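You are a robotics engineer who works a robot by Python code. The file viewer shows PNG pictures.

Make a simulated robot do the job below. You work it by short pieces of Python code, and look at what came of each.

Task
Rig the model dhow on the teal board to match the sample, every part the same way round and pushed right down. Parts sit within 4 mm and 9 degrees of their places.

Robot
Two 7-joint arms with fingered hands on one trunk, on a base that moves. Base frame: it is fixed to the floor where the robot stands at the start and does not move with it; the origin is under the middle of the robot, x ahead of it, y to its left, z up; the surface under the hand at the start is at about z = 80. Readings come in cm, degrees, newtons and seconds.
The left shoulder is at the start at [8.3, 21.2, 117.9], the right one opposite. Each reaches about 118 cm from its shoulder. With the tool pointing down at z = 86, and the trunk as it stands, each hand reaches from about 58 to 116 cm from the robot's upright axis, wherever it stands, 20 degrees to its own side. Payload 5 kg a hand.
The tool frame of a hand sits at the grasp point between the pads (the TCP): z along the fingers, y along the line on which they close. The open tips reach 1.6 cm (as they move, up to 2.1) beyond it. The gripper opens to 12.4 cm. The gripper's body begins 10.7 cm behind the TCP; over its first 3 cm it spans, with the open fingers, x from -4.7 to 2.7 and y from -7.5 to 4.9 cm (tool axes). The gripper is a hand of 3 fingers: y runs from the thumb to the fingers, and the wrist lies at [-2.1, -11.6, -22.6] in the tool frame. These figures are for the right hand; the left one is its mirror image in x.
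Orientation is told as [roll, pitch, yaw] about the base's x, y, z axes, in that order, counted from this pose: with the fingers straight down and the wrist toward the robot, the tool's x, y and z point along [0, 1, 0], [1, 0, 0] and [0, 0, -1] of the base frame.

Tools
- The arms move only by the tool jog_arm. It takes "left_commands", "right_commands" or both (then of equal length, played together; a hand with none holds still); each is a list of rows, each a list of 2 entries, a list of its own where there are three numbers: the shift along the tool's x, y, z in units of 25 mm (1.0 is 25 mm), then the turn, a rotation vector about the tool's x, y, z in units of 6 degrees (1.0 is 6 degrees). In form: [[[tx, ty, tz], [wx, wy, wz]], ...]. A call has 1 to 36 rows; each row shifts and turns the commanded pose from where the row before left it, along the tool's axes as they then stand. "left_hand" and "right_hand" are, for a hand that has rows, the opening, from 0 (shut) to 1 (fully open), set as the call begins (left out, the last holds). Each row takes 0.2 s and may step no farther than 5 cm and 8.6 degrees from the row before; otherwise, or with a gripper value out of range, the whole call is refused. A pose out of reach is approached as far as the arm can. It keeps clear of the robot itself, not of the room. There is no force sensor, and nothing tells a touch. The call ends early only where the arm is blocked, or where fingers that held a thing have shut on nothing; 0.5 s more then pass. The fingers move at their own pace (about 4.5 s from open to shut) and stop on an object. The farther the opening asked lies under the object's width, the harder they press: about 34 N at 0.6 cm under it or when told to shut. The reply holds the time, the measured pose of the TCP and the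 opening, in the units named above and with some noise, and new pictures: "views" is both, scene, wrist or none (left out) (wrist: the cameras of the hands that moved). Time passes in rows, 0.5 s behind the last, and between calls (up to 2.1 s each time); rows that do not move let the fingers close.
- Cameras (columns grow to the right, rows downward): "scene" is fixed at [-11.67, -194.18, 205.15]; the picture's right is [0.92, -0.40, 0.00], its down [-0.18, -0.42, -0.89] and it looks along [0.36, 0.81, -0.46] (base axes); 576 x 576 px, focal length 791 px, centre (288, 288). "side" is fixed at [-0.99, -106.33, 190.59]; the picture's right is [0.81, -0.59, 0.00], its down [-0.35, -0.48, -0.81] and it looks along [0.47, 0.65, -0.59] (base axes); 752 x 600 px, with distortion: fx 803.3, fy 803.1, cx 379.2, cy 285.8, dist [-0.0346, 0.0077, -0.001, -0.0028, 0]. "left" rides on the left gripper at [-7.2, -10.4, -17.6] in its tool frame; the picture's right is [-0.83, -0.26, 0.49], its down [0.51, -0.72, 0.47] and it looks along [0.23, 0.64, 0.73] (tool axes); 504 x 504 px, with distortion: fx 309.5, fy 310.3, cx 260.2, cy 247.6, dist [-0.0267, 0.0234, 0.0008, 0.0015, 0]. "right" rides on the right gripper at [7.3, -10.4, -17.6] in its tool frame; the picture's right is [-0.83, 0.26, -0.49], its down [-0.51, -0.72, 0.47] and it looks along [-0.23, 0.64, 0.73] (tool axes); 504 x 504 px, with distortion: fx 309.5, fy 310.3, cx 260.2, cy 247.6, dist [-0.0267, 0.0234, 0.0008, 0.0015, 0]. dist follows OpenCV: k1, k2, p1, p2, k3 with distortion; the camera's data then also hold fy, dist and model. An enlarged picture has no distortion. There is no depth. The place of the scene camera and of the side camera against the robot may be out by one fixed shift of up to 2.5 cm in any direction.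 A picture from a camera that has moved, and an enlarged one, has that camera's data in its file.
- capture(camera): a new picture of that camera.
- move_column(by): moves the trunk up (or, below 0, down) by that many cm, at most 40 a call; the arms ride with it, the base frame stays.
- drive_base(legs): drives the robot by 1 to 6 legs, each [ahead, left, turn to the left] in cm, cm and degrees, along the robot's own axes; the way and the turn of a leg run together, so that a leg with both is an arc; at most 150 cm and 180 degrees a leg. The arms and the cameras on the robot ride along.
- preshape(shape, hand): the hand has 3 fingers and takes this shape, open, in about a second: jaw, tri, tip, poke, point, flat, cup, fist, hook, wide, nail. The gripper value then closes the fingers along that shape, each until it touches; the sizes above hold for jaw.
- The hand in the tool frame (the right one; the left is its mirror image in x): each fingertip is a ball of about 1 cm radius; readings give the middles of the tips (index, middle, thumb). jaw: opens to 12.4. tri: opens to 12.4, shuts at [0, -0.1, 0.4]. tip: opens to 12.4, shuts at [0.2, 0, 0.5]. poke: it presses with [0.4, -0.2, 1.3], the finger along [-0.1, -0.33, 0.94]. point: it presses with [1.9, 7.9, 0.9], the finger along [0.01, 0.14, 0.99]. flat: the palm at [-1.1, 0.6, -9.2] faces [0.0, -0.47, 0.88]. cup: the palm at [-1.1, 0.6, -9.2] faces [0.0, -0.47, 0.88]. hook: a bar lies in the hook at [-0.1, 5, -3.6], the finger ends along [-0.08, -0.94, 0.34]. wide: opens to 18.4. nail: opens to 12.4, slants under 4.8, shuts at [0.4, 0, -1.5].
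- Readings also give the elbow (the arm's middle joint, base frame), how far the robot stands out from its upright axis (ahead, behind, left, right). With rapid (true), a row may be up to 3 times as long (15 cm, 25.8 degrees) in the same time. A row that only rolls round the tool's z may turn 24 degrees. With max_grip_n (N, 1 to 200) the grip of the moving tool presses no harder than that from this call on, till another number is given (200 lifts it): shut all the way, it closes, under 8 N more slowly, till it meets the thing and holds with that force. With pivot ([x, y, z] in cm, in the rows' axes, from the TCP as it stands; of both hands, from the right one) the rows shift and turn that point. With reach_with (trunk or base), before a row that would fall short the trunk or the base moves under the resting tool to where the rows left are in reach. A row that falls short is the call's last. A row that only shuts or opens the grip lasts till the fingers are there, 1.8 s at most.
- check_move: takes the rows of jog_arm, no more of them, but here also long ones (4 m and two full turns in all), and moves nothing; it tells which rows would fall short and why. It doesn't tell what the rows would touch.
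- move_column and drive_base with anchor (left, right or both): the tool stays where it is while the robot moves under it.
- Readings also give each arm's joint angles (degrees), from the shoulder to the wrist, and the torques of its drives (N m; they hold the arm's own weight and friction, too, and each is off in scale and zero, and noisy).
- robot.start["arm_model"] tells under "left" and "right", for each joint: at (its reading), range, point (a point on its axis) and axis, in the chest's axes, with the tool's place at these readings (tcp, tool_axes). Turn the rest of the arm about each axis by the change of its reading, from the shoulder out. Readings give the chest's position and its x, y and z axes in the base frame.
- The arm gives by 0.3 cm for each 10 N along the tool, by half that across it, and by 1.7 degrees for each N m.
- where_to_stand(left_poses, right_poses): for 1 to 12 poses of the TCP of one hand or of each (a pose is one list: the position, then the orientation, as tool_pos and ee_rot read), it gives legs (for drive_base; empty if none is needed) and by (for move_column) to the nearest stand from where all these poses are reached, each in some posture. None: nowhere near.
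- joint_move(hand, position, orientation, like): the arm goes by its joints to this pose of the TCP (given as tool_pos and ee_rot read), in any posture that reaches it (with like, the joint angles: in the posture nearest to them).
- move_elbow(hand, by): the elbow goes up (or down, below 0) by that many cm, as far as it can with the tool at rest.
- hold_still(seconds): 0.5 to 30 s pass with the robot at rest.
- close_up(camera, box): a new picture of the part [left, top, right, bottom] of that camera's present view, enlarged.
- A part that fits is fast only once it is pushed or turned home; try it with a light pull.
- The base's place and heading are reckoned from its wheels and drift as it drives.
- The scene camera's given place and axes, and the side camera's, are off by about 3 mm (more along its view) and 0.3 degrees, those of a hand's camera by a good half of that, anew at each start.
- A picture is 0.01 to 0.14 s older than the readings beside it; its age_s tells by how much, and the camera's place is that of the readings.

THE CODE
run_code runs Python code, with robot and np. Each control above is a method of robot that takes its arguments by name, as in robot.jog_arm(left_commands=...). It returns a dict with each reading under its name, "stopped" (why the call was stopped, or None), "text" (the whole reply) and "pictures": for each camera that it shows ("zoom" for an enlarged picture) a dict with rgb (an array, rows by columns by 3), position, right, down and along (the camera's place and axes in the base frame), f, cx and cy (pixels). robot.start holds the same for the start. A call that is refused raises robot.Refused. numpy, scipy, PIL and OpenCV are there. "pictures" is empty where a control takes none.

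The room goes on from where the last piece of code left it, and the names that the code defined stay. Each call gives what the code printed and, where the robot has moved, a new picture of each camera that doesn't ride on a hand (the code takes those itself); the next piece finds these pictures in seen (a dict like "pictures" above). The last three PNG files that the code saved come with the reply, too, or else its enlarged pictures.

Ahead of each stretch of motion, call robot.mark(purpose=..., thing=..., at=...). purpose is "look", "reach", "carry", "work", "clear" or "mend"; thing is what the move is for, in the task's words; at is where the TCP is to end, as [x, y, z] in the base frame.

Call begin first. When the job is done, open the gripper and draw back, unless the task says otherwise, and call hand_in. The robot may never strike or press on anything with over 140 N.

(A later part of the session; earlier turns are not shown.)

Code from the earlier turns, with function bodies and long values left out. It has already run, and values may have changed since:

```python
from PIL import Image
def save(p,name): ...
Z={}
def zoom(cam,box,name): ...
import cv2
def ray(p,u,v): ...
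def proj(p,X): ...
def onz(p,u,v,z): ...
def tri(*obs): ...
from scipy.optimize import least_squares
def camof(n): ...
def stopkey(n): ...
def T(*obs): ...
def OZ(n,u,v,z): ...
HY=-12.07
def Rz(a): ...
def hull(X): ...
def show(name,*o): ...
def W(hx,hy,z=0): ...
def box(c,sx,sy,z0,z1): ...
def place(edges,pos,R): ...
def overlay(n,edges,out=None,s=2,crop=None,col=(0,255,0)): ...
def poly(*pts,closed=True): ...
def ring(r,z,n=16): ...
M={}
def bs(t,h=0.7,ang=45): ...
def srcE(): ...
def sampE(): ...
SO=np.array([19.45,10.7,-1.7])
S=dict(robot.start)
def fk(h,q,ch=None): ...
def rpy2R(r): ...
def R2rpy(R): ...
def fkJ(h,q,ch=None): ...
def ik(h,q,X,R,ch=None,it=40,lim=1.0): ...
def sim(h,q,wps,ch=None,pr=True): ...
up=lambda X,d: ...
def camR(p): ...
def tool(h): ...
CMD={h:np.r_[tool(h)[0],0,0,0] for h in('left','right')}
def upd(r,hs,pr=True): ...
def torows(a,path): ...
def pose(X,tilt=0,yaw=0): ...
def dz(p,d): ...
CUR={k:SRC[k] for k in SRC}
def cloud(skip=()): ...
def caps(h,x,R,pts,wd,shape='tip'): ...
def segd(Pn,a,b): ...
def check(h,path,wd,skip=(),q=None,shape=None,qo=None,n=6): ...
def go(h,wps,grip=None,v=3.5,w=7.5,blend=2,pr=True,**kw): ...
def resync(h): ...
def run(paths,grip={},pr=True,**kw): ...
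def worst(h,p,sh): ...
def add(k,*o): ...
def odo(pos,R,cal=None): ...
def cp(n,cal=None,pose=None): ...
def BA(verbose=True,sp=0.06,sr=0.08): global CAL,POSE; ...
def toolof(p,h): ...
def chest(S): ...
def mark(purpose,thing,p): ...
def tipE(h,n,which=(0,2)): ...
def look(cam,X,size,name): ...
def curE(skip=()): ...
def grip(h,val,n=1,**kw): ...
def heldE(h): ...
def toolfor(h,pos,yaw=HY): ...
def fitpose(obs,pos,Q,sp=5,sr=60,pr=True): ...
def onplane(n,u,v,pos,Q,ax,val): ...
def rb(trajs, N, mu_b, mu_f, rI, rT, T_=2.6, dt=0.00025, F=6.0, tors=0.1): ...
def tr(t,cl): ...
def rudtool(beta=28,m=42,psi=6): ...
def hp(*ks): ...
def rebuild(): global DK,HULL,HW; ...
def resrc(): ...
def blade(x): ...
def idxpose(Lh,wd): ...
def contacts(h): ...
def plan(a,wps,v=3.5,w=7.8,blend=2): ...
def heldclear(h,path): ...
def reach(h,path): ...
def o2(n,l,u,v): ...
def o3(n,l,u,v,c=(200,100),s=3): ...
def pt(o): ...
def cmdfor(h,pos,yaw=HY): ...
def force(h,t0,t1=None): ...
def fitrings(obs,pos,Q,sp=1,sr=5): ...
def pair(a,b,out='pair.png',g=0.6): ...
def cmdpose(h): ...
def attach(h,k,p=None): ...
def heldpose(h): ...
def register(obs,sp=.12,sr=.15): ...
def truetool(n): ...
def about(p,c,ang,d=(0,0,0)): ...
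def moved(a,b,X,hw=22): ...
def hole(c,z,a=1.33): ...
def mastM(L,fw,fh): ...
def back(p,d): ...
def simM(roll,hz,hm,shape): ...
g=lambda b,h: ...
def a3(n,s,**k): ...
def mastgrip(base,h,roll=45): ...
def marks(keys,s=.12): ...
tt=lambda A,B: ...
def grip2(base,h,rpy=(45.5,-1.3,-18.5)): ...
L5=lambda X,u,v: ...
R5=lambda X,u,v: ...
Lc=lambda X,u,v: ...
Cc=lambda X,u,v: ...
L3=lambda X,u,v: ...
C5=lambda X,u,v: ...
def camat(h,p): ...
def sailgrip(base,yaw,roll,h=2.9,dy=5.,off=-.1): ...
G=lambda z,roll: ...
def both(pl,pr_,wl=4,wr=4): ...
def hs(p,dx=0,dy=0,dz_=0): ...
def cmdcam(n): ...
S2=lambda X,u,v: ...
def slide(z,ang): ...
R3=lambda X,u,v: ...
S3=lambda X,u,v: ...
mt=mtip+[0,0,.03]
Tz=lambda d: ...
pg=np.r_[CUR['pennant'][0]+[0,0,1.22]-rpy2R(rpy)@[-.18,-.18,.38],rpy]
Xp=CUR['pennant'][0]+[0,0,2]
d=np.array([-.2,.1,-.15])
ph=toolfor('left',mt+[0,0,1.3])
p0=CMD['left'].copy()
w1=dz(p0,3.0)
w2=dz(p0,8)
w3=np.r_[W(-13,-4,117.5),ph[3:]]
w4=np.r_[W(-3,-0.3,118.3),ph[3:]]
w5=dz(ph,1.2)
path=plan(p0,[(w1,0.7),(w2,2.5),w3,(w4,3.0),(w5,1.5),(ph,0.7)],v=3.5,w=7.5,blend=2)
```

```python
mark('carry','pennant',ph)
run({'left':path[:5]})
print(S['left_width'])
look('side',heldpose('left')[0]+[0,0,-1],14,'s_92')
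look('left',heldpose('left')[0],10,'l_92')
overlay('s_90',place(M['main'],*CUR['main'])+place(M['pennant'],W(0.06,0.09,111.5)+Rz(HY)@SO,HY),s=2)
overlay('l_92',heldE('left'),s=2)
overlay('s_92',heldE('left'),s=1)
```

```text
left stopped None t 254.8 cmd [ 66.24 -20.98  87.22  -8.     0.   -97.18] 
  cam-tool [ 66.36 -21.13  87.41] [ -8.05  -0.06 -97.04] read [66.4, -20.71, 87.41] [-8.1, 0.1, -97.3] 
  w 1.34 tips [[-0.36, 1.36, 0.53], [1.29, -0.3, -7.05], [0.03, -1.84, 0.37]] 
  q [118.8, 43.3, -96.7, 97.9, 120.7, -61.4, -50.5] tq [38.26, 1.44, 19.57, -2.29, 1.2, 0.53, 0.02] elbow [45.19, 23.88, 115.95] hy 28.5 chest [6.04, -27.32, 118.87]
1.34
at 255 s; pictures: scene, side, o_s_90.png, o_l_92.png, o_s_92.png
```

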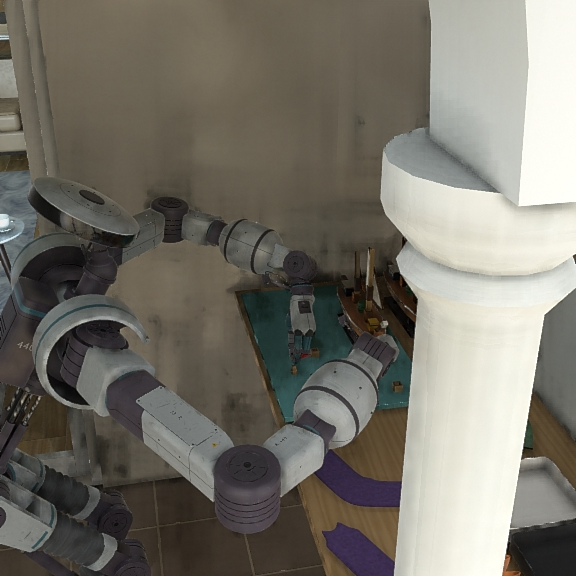

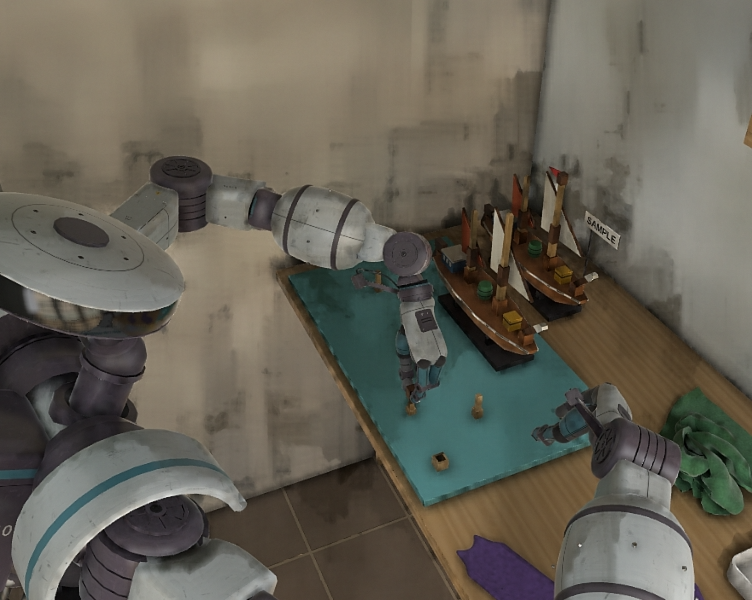

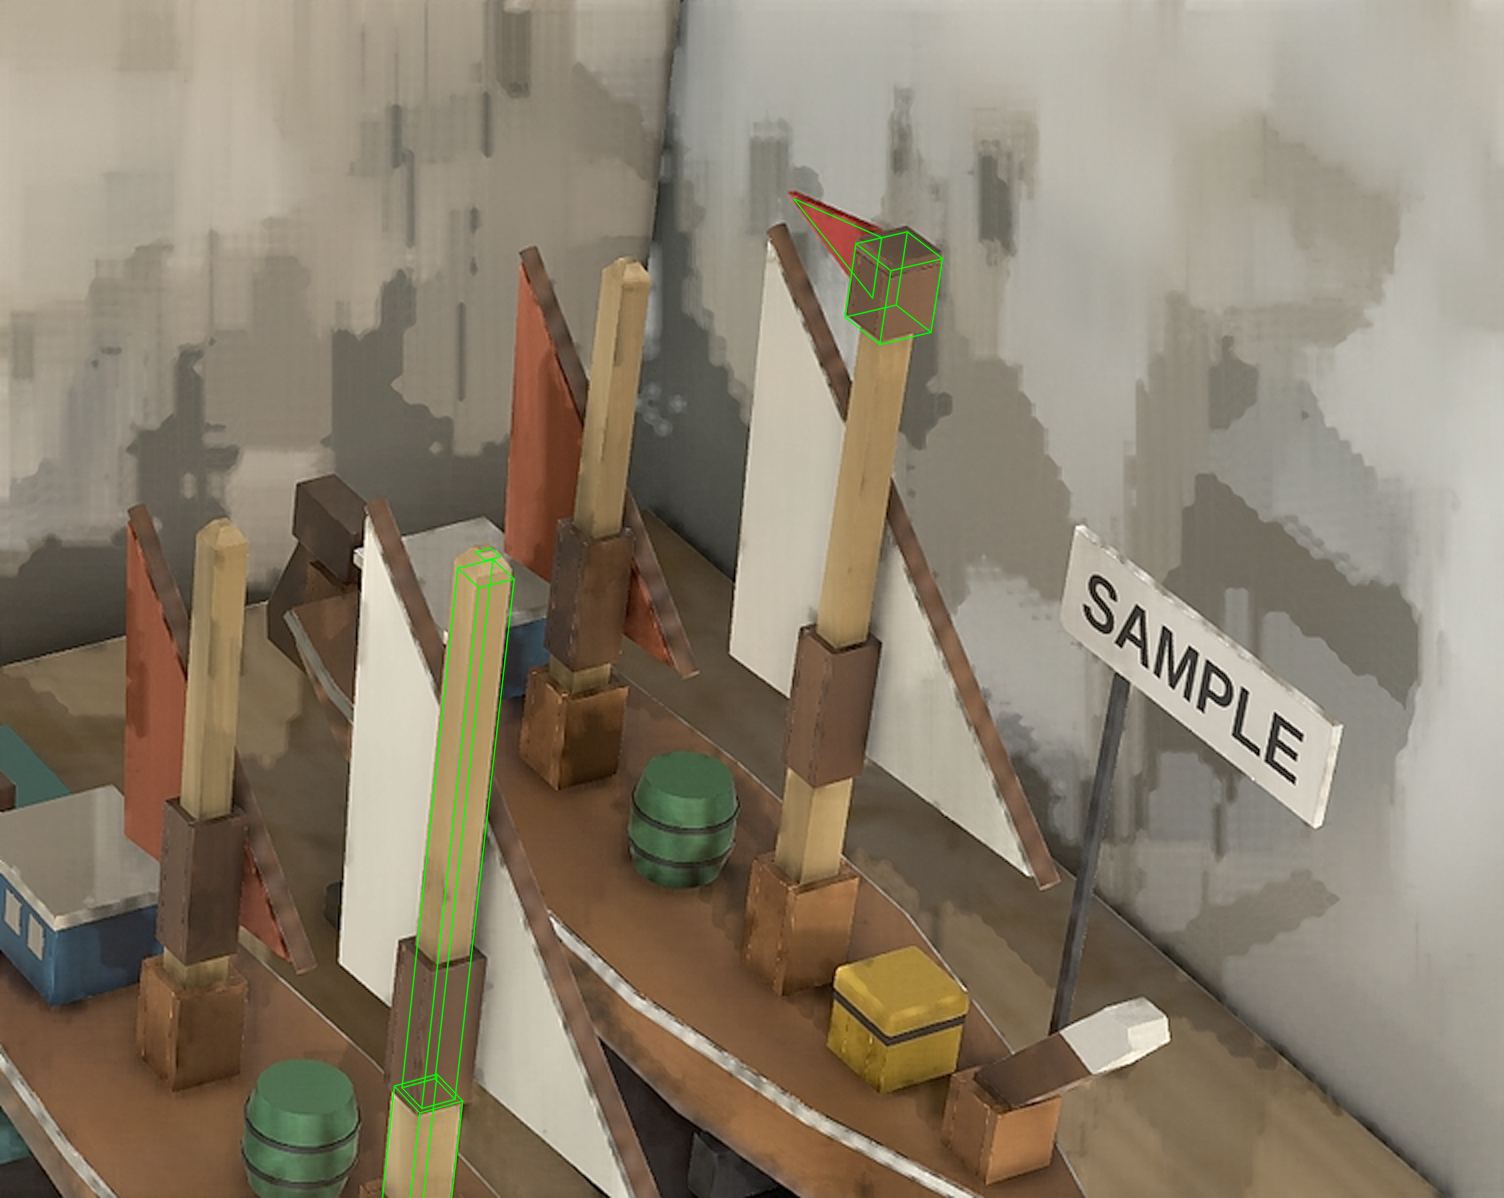

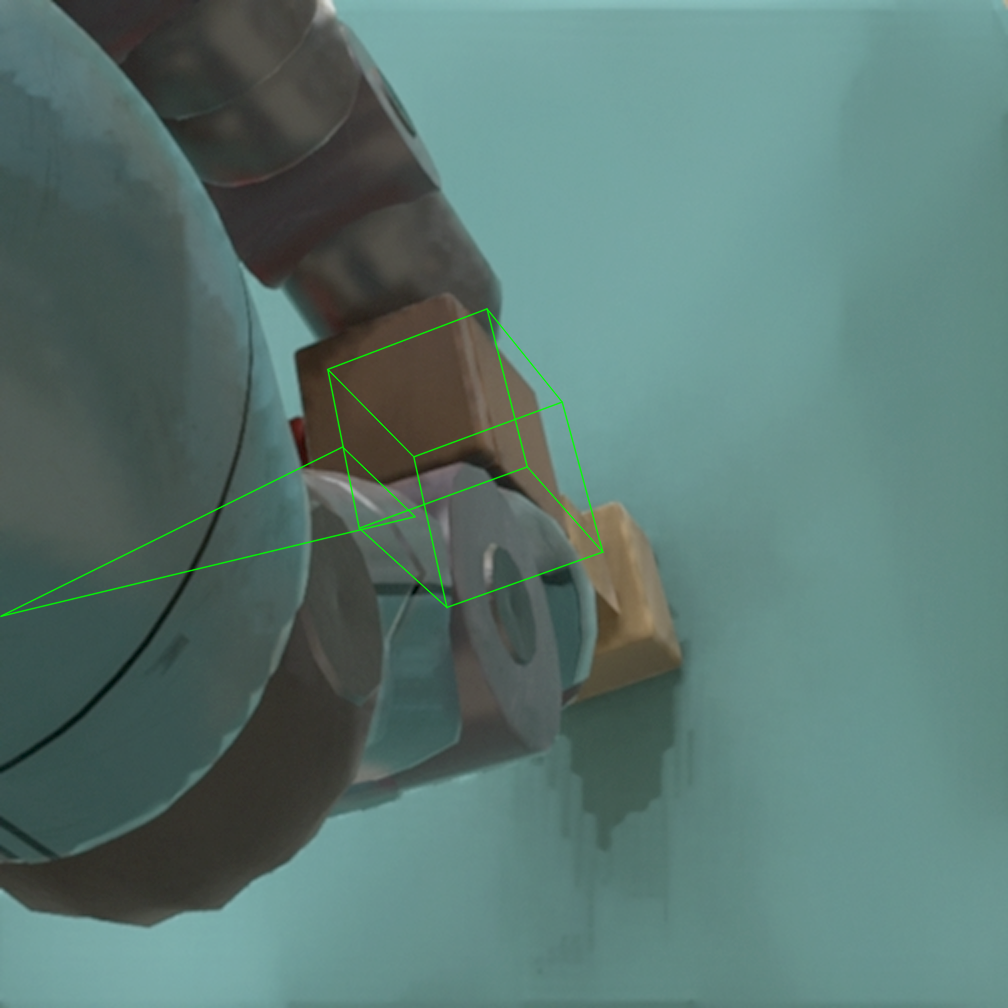

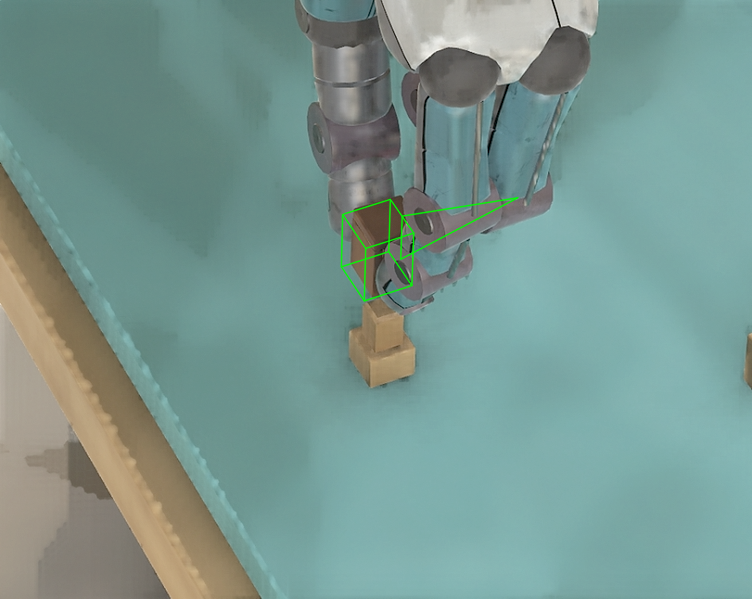

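```python
path=plan(CMD['left'],[(w2,2.2),w3,(w4,3.0),(w5,1.5),(ph,0.7)],v=3.5,w=7.5,blend=2)
heldclear('left',path)
run({'left':path})
look('side',mt+[0,0,1.2],12,'s_93')
look('right',mt+[0,0,1.2],10,'r_93')
look('left',heldpose('left')[0],10,'l_93')
look('scene',mt+[0,0,1.2],12,'c_93')
mE=place(M['main'],*CUR['main'])
overlay('s_93',heldE('left')+mE,s=2)
overlay('r_93',heldE('left')+mE,s=2)
overlay('l_93',heldE('left')+mE,s=2)
```

```text
held clear [('main', (1.4, 21)), ('white', (6.0, 21)), ('mizzen', (10.9, 21)), ('hull', (16.5, 4))]
left stopped None t 259.7 cmd [ 93.07 -15.1  116.18  -8.     0.    -7.5 ] 
  cam-tool [ 93.19 -15.28 116.35] [-8.06 -0.14 -7.49] read [93.24, -14.87, 116.42] [-8.0, 0.1, -7.7] 
  w 1.34 tips [[-0.36, 1.36, 0.53], [1.29, -0.3, -7.05], [0.03, -1.84, 0.37]] 
  q [146.2, 33.4, -106.6, 75.0, 95.3, -58.3, 38.3] tq [43.48, -3.75, 18.59, -9.26, -0.19, 1.28, -0.21] elbow [46.35, 17.09, 134.52] hy 22.1 chest [5.93, -27.3, 118.79]
at 260 s; pictures: scene, side, o_s_93.png, o_r_93.png, o_l_93.png
```

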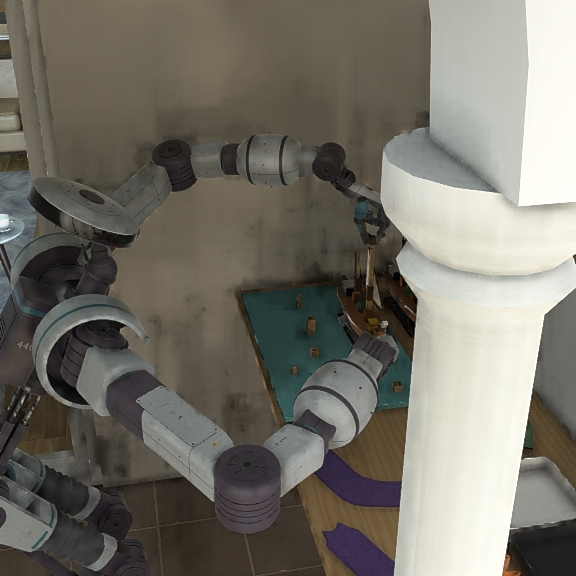

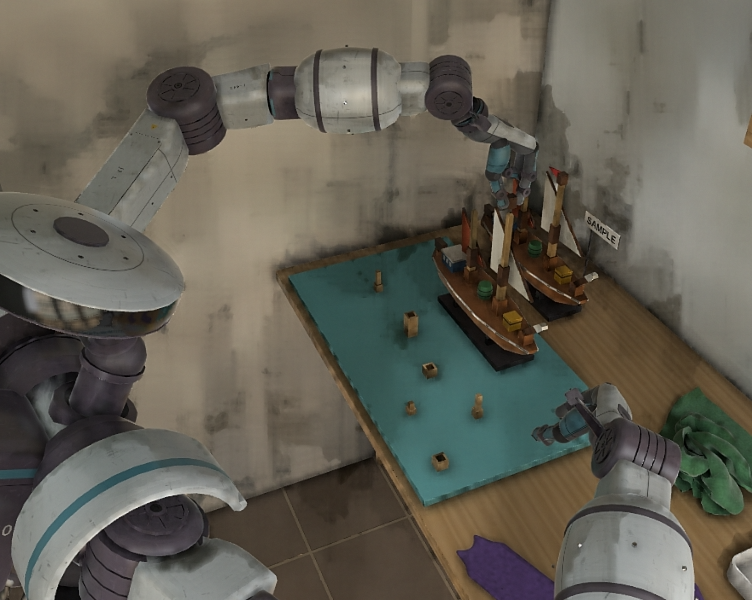

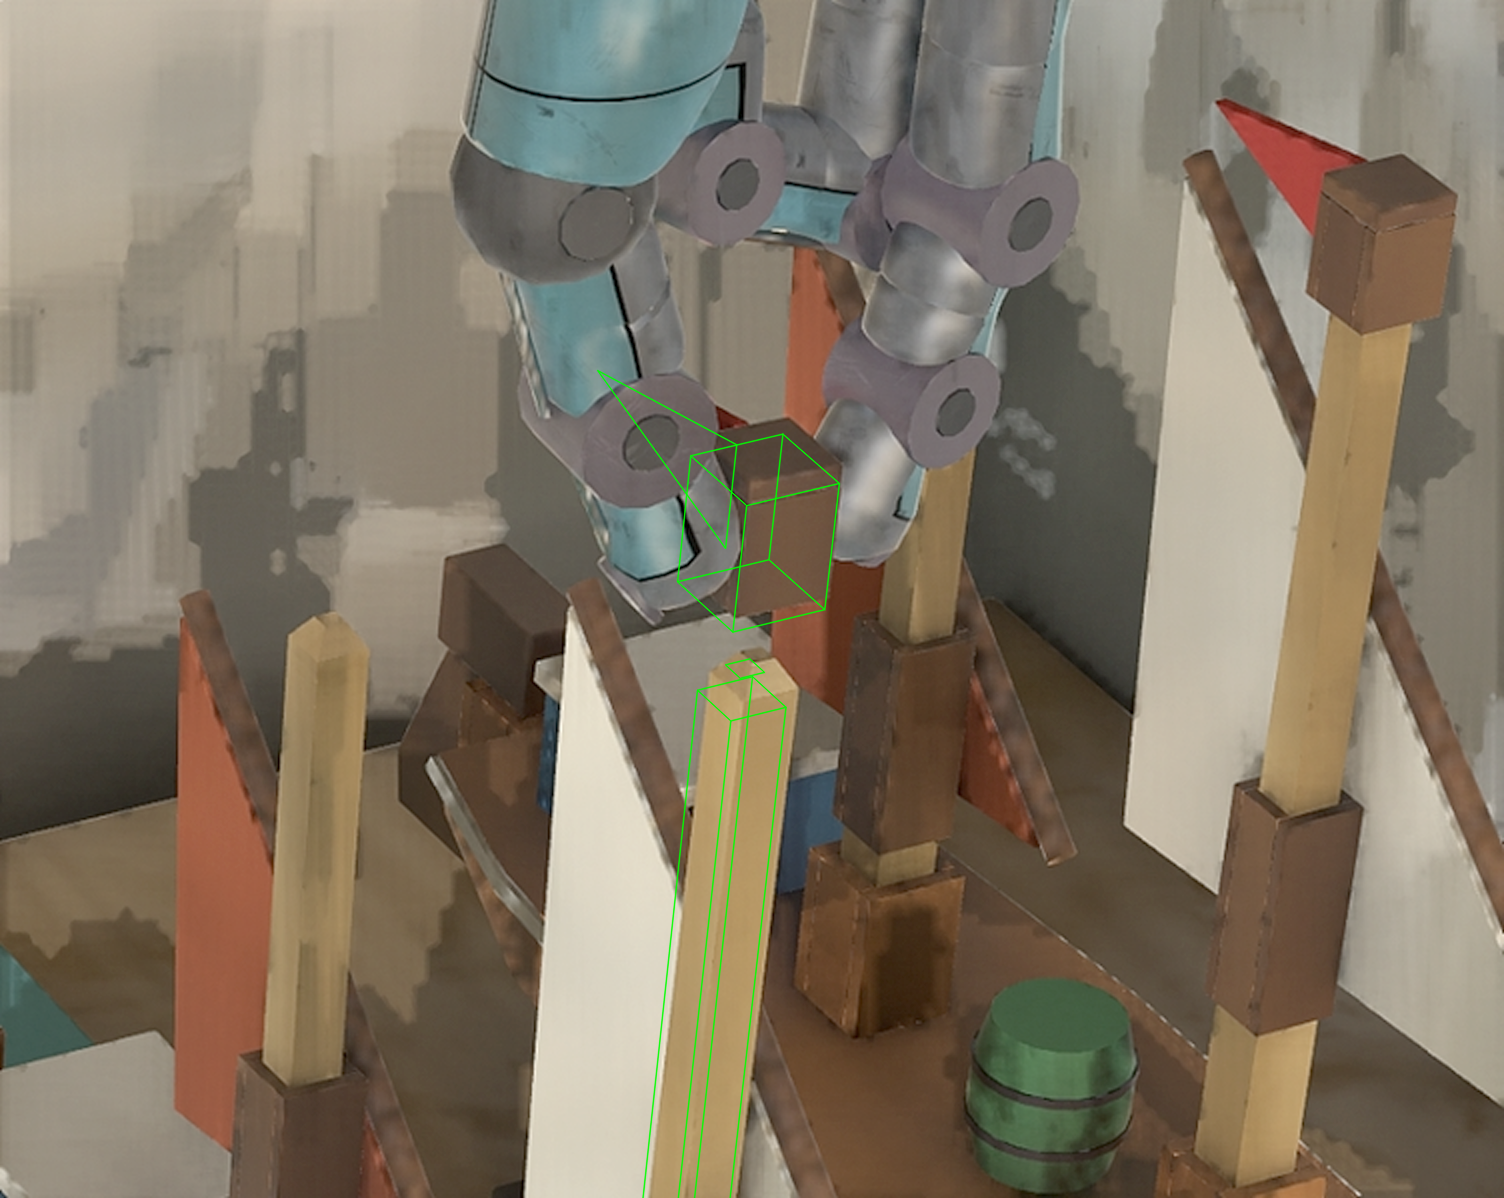

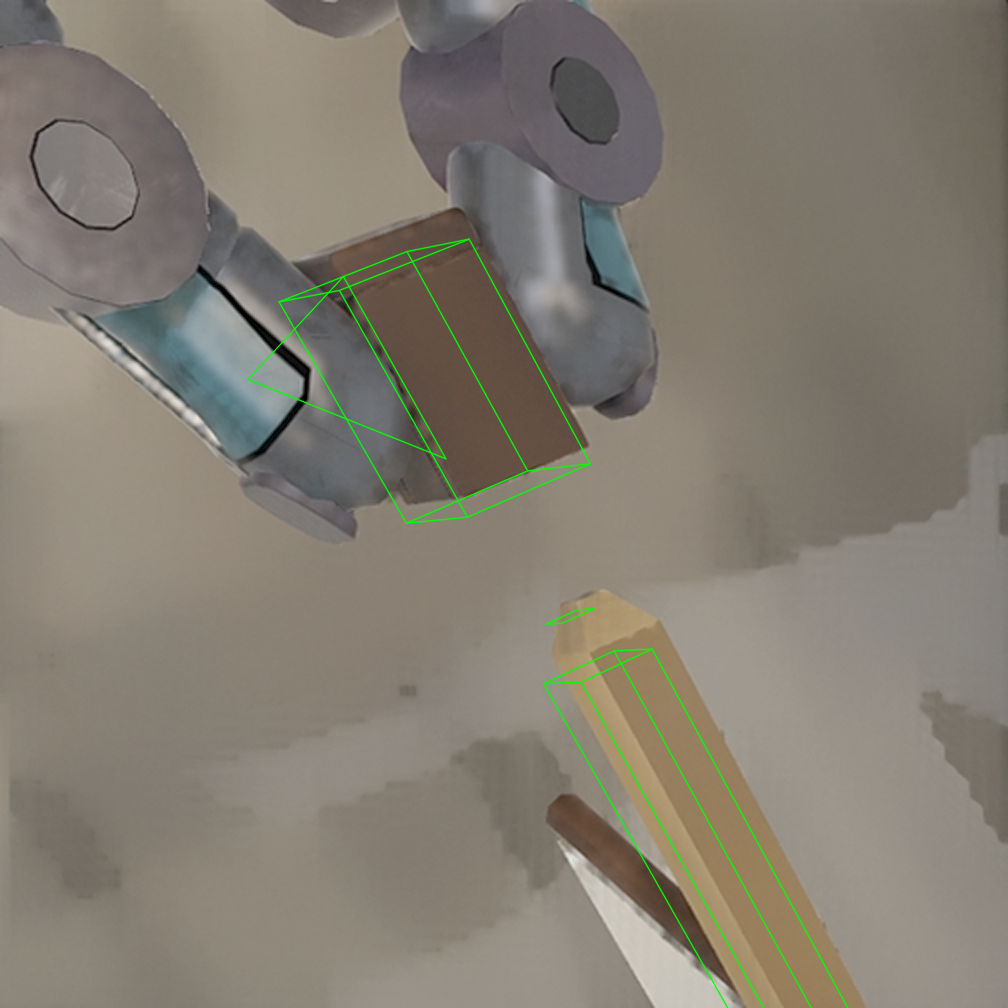

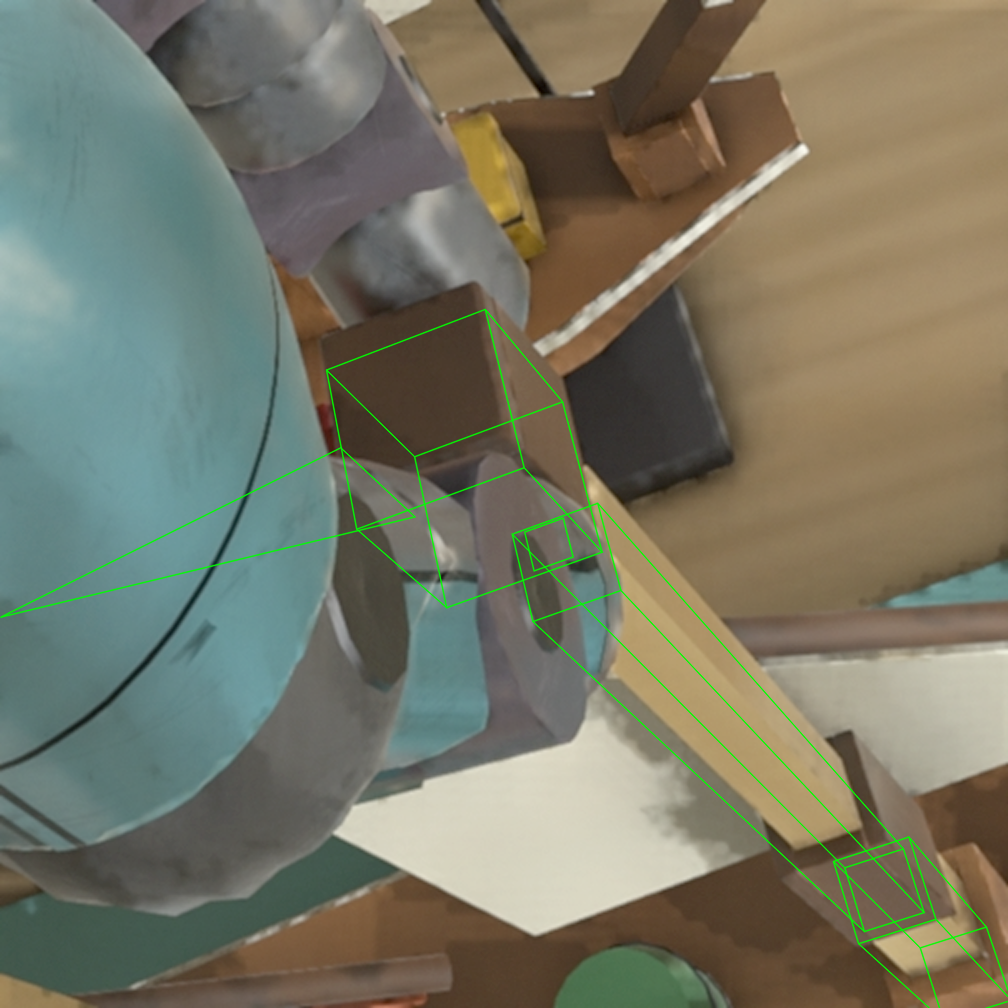

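```python
P=np.unique(np.round(np.concatenate(M['main']),2),axis=0); print(P[P[:,2]>20]); print(np.unique(np.round(np.concatenate(M['pennant']),2),axis=0))
overlay('s_93',[],s=6,crop=(310,190,460,380),out='a.png')
overlay('r_93',[],s=4,crop=(120,90,370,360),out='b.png')
overlay('c_93',heldE('left')+mE,s=2,out='c.png')
```

```text
[[-0.5  -0.5  22.85]
 [-0.5   0.5  22.85]
 [-0.22 -0.22 23.4 ]
 [-0.22  0.22 23.4 ]
 [ 0.22 -0.22 23.4 ]
 [ 0.22  0.22 23.4 ]
 [ 0.5  -0.5  22.85]
 [ 0.5   0.5  22.85]]
[[-0.82 -0.82  0.  ]
 [-0.82 -0.82  2.25]
 [-0.82  0.82  0.  ]
 [-0.82  0.82  2.25]
 [ 0.    0.83  0.4 ]
 [ 0.    0.83  2.25]
 [ 0.    4.9   1.45]
 [ 0.82 -0.82  0.  ]
 [ 0.82 -0.82  2.25]
 [ 0.82  0.82  0.  ]
 [ 0.82  0.82  2.25]]
at 260 s; pictures: a.png, b.png, c.png
```

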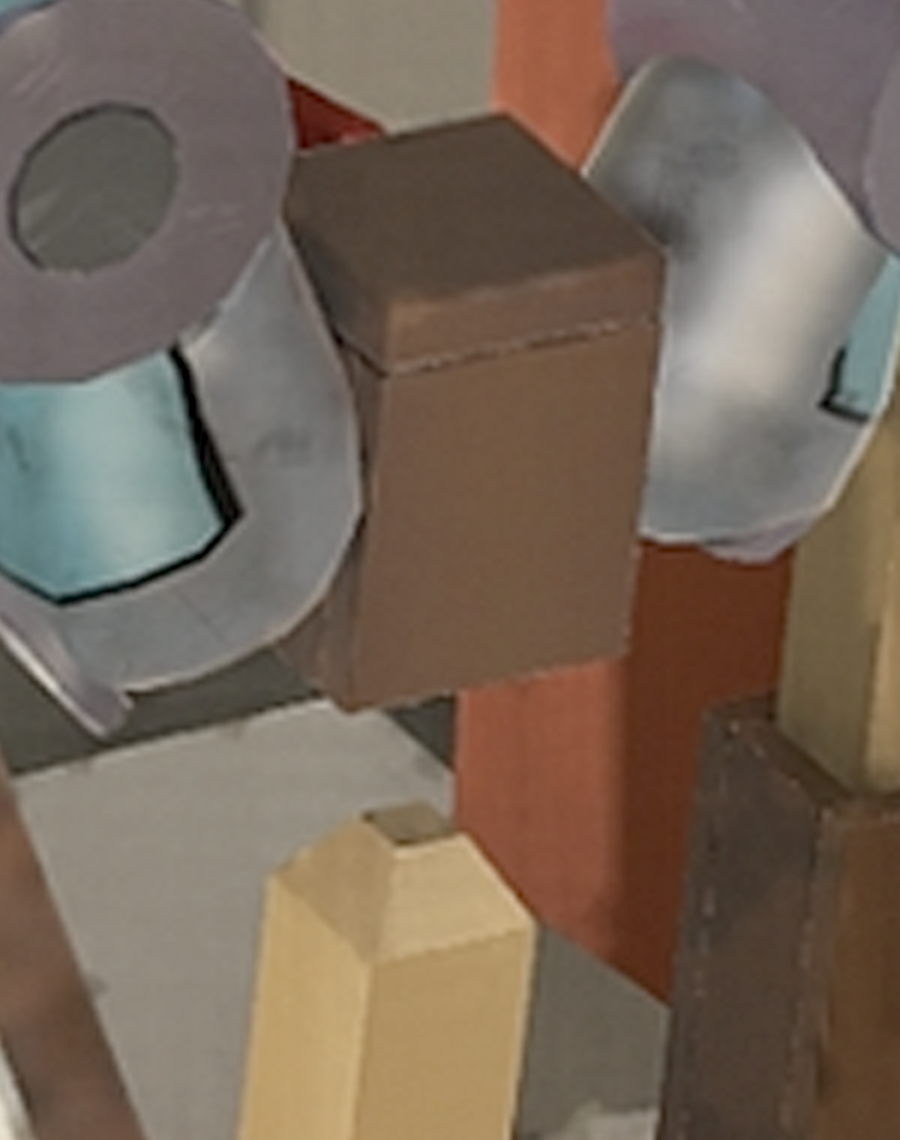

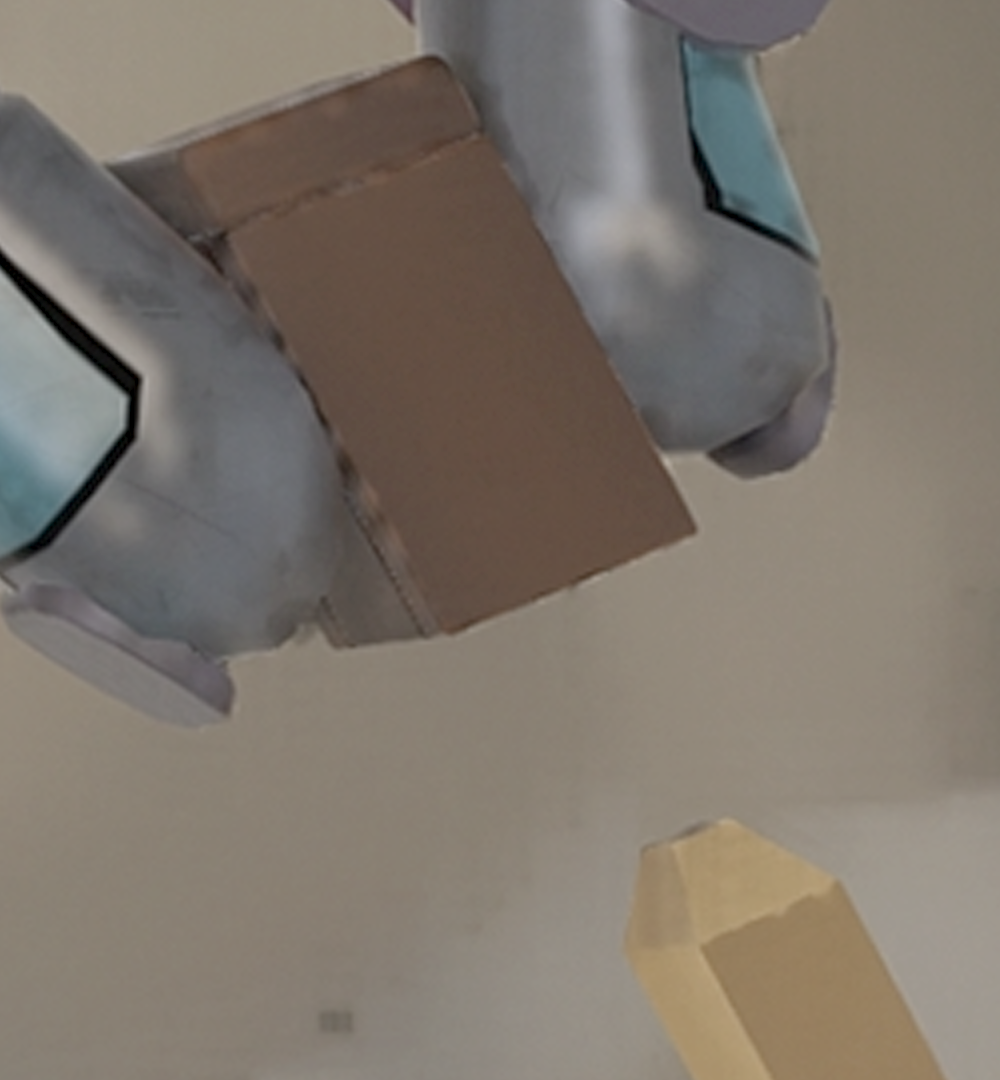

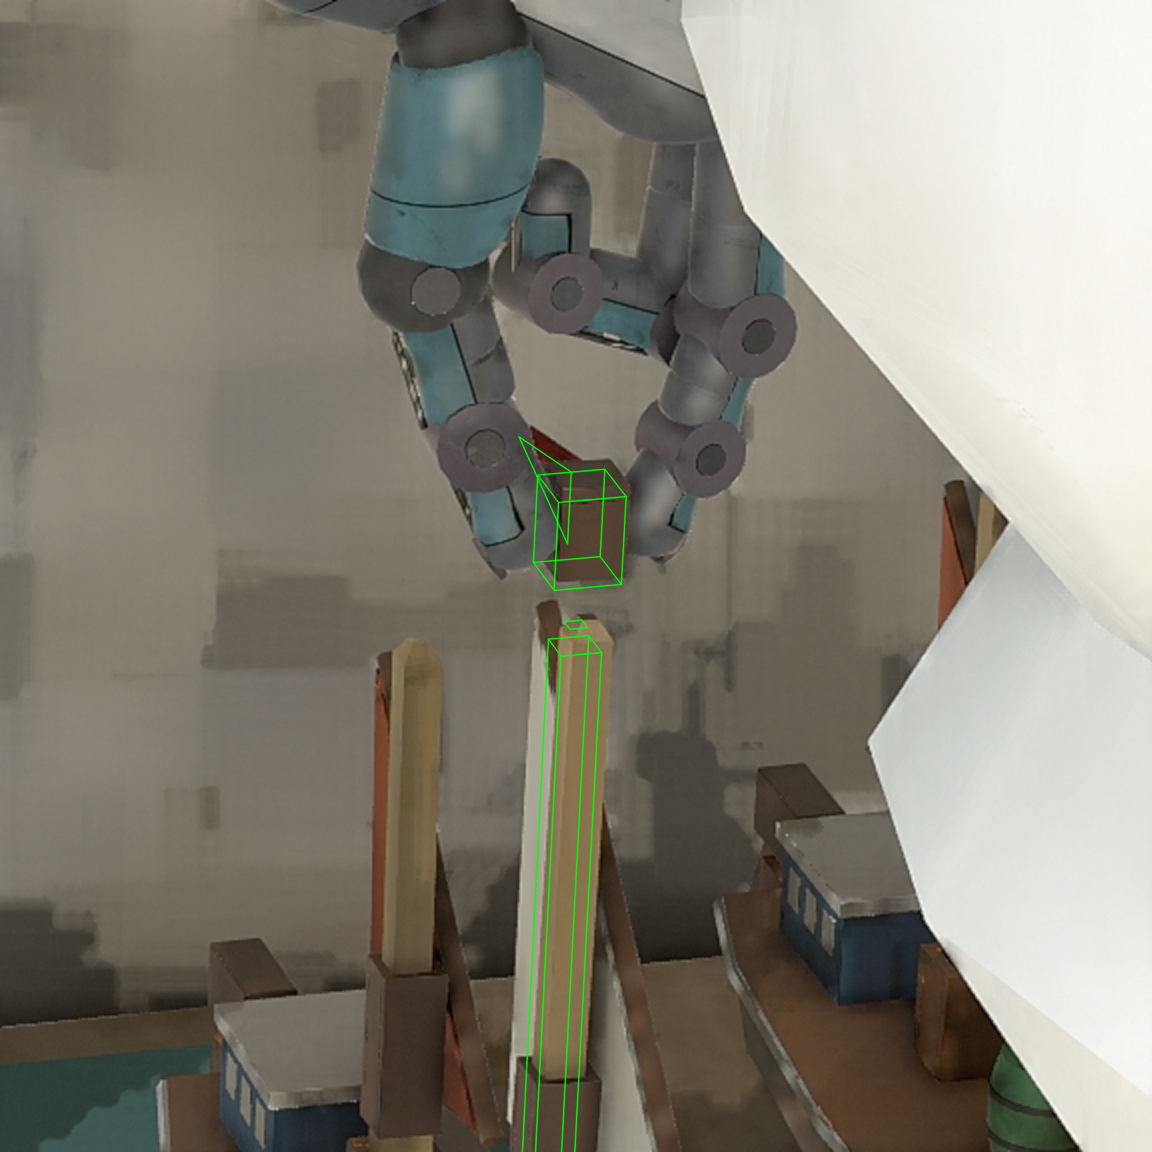

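```python
A=lambda l,u,v:o3('s_93',l,u,v,(310,190),6); B=lambda l,u,v:o3('r_93',l,u,v,(120,90),4)
a=.82; b=.5; t=.2
mo=[A((-b,b,-.55),270,878),A((-b,-b,-.55),372,963),A((b,-b,-.55),535,924),A((0,0,0),410,824),
    B((-b,b,-.55),624,944),B((-b,-b,-.55),699,946),B((b,-b,-.55),840,884),B((0,0,0),688,833)]
co=[A((-a,-a,0),349,712),A((a,-a,0),627,653),A((a,-a,2.3),667,253),A((a,a,2.3),502,111),A((-a,-a,2.3),388,305),
    B((-a,a,0),333,648),B((-a,-a,0),447,634),B((a,-a,0),697,531),B((a,-a,2.3),441,50),B((-a,-a,2.3),180,151)]
def relfit(mo,co,m0=mt,pr=True):
    C={o[0]:cp(o[0]) for o in mo+co}; names=list(C); pos,Q=heldpose('left')
    def f(x):
        off={n:x[12+2*i:14+2*i] for i,n in enumerate(names)}
        Rm=cv2.Rodrigues(np.radians(x[3:6]))[0]@Rz(HY); Rc=cv2.Rodrigues(np.radians(x[9:12]))[0]@Q
        r=[proj(C[n],m0+x[:3]+Rm@np.array(l))+off[n]-[u,v] for n,l,u,v in mo]+[proj(C[n],pos+x[6:9]+Rc@np.array(l))+off[n]-[u,v] for n,l,u,v in co]
        return np.r_[np.concatenate(r)/1.0,x[:3]/.3,x[3:6]/[.6,.6,3],x[6:9]/1,x[9:12]/6,x[12:]/6]
    s=least_squares(f,np.zeros(12+2*len(names))); x=s.x
    m=m0+x[:3]; c=pos+x[6:9]; cov=np.linalg.inv(s.jac.T@s.jac); G=np.zeros((3,len(x))); G[:,:3]=-Rz(-HY); G[:,6:9]=Rz(-HY)
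    print('mast',hull(m),Rz(-HY)@x[3:6],'cap',hull(c),Rz(-HY)@x[9:12],'rel',Rz(-HY)@(c-m),'sd',np.sqrt(np.diag(G@cov@G.T)),'off',x[12:])
    print(np.round(np.linalg.norm(s.fun[:2*len(mo+co)].reshape(-1,2),axis=1),1)); return m,c,cv2.Rodrigues(np.radians(x[9:12]))[0]@Q
m_,c_,Q_=relfit(mo,co)
allE=mE+place(M['mizzen'],*CUR['mizzen'])+place(M['pennant'],W(0.06,0.09,111.6)+Rz(HY)@SO,HY)
look('side',W(8,0,110),30,'s_94')
overlay('s_90',allE,s=3,crop=(60,80,500,400),out='a.png'); overlay('s_94',allE,s=3,crop=(60,80,500,400),out='b.png')
```

```text
mast [  0.18  -0.12 113.57] [ 0.03  0.37 -0.36] cap [ -0.04  -0.16 114.87] [-2.01  0.81 -0.94] rel [-0.22 -0.04  1.3 ] sd [0.03 0.05 0.02] off [-1.37 -3.4   3.99  2.14]
[0.3 1.  0.9 2.1 2.5 1.2 1.2 4.1 0.4 0.7 0.1 0.5 1.2 0.2 2.1 1.7 2.2 1. ]
at 260 s; pictures: s_94.png, a.png, b.png
```

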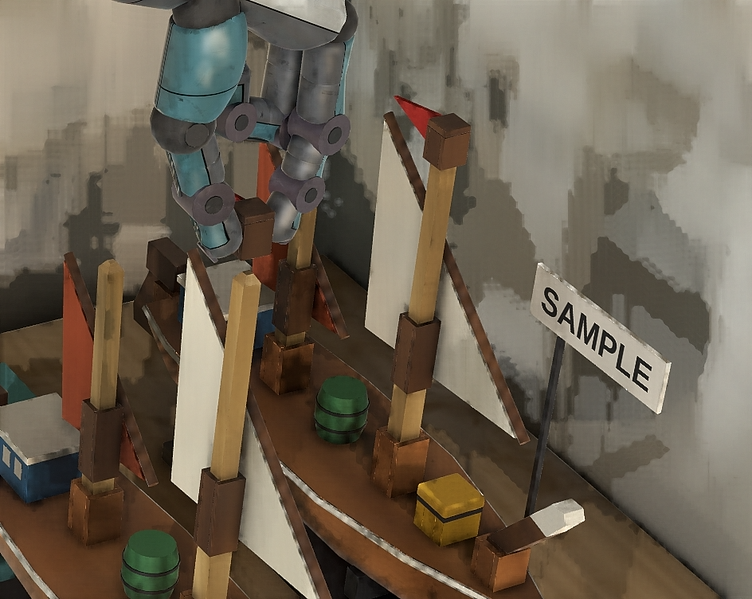

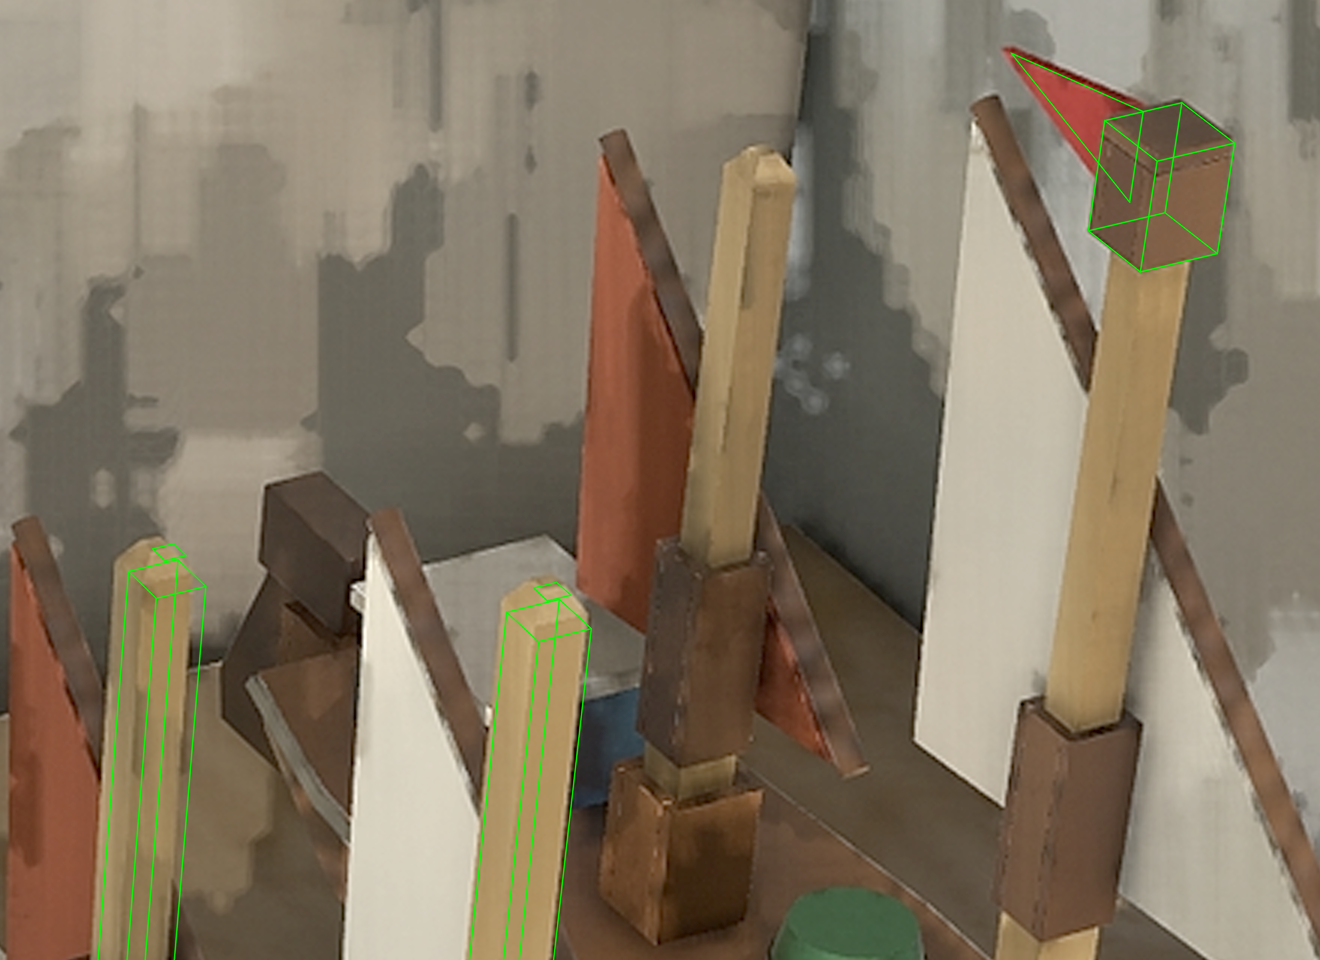

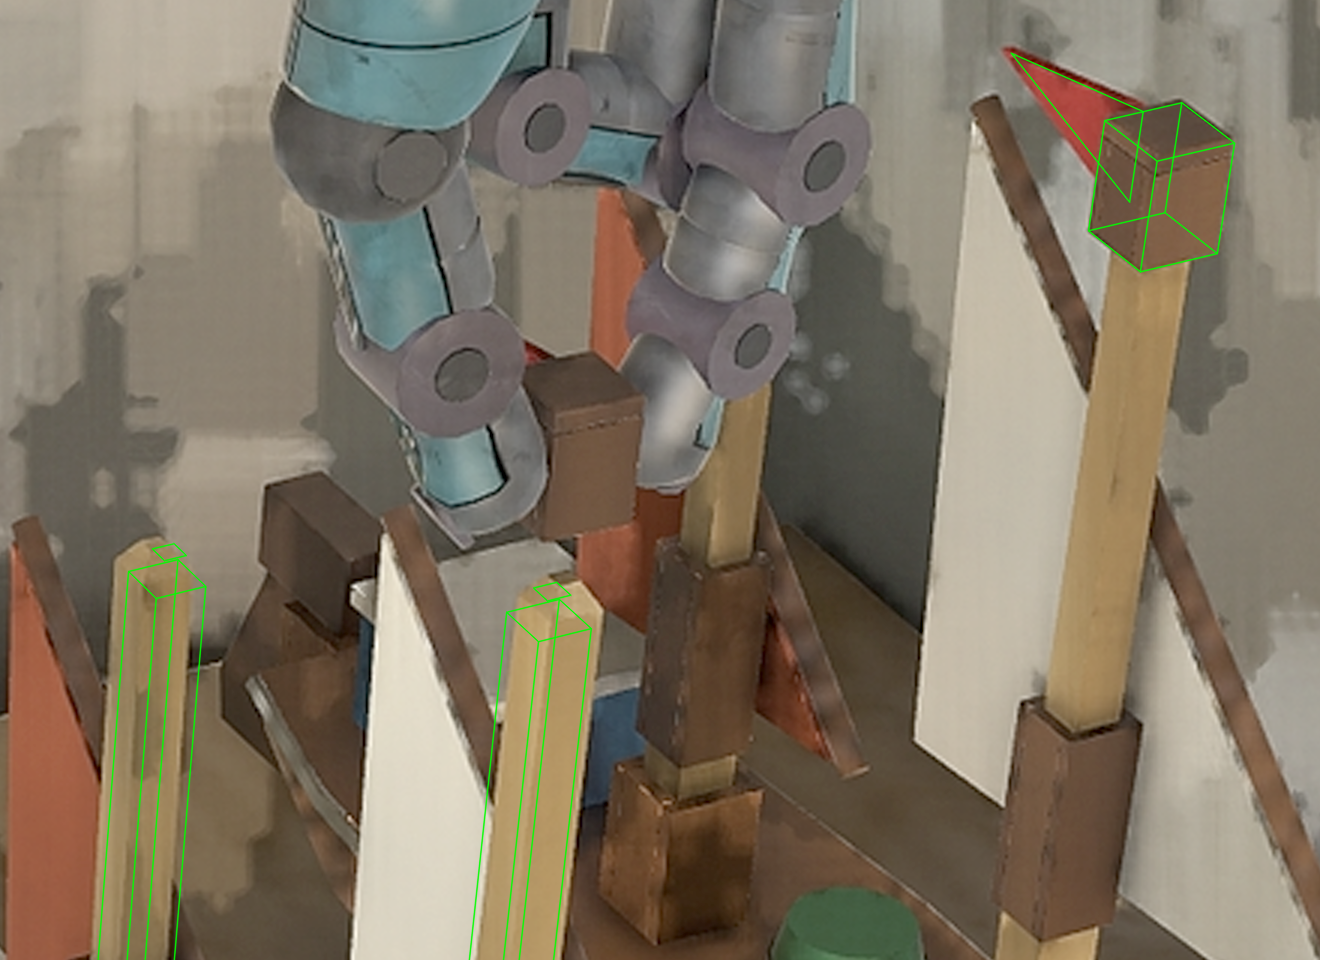

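```python
ims=[np.asarray(Z['r_93']['rgb'])[200:400,180:400]]; ims2=[np.asarray(Z['s_93']['rgb'])[220:420,270:490]]
for i in range(4):
    r=robot.hold_still(seconds=0.5+0.13*i)
    look('side',mt+[0,0,1.2],12,'s_95%d'%i); look('right',mt+[0,0,1.2],10,'r_95%d'%i)
    ims.append(np.asarray(Z['r_95%d'%i]['rgb'])[200:400,180:400]); ims2.append(np.asarray(Z['s_95%d'%i]['rgb'])[220:420,270:490])
def shift(n0,n1,box):
    g=lambda n:cv2.cvtColor(np.asarray(Z[n]['rgb']).astype(np.uint8),cv2.COLOR_RGB2BGR)
    t=g(n0)[box[1]:box[3],box[0]:box[2]]; R=cv2.matchTemplate(g(n1)[box[1]-25:box[3]+25,box[0]-25:box[2]+25],t,cv2.TM_CCOEFF_NORMED); _,m,_,l=cv2.minMaxLoc(R); return l[0]-25,l[1]-25,round(m,2)
for i in range(4): print(shift('s_93','s_95%d'%i,(352,322,402,380)),shift('r_93','r_95%d'%i,(270,290,340,350)),shift('r_93','r_95%d'%i,(200,180,300,260)))
Image.fromarray(np.vstack([np.hstack(ims),np.hstack(ims2)]).astype(np.uint8)).save('a.png')
```

```text
(0, 0, 1.0) (1, 0, 0.98) (1, 0, 0.98)
(0, 0, 1.0) (1, 0, 0.98) (2, 0, 0.98)
(0, 0, 1.0) (1, 0, 0.98) (2, 0, 0.98)
(0, 0, 1.0) (1, 0, 0.98) (2, 0, 0.98)
at 262 s; pictures: scene, side, s_953.png, r_953.png, a.png
```

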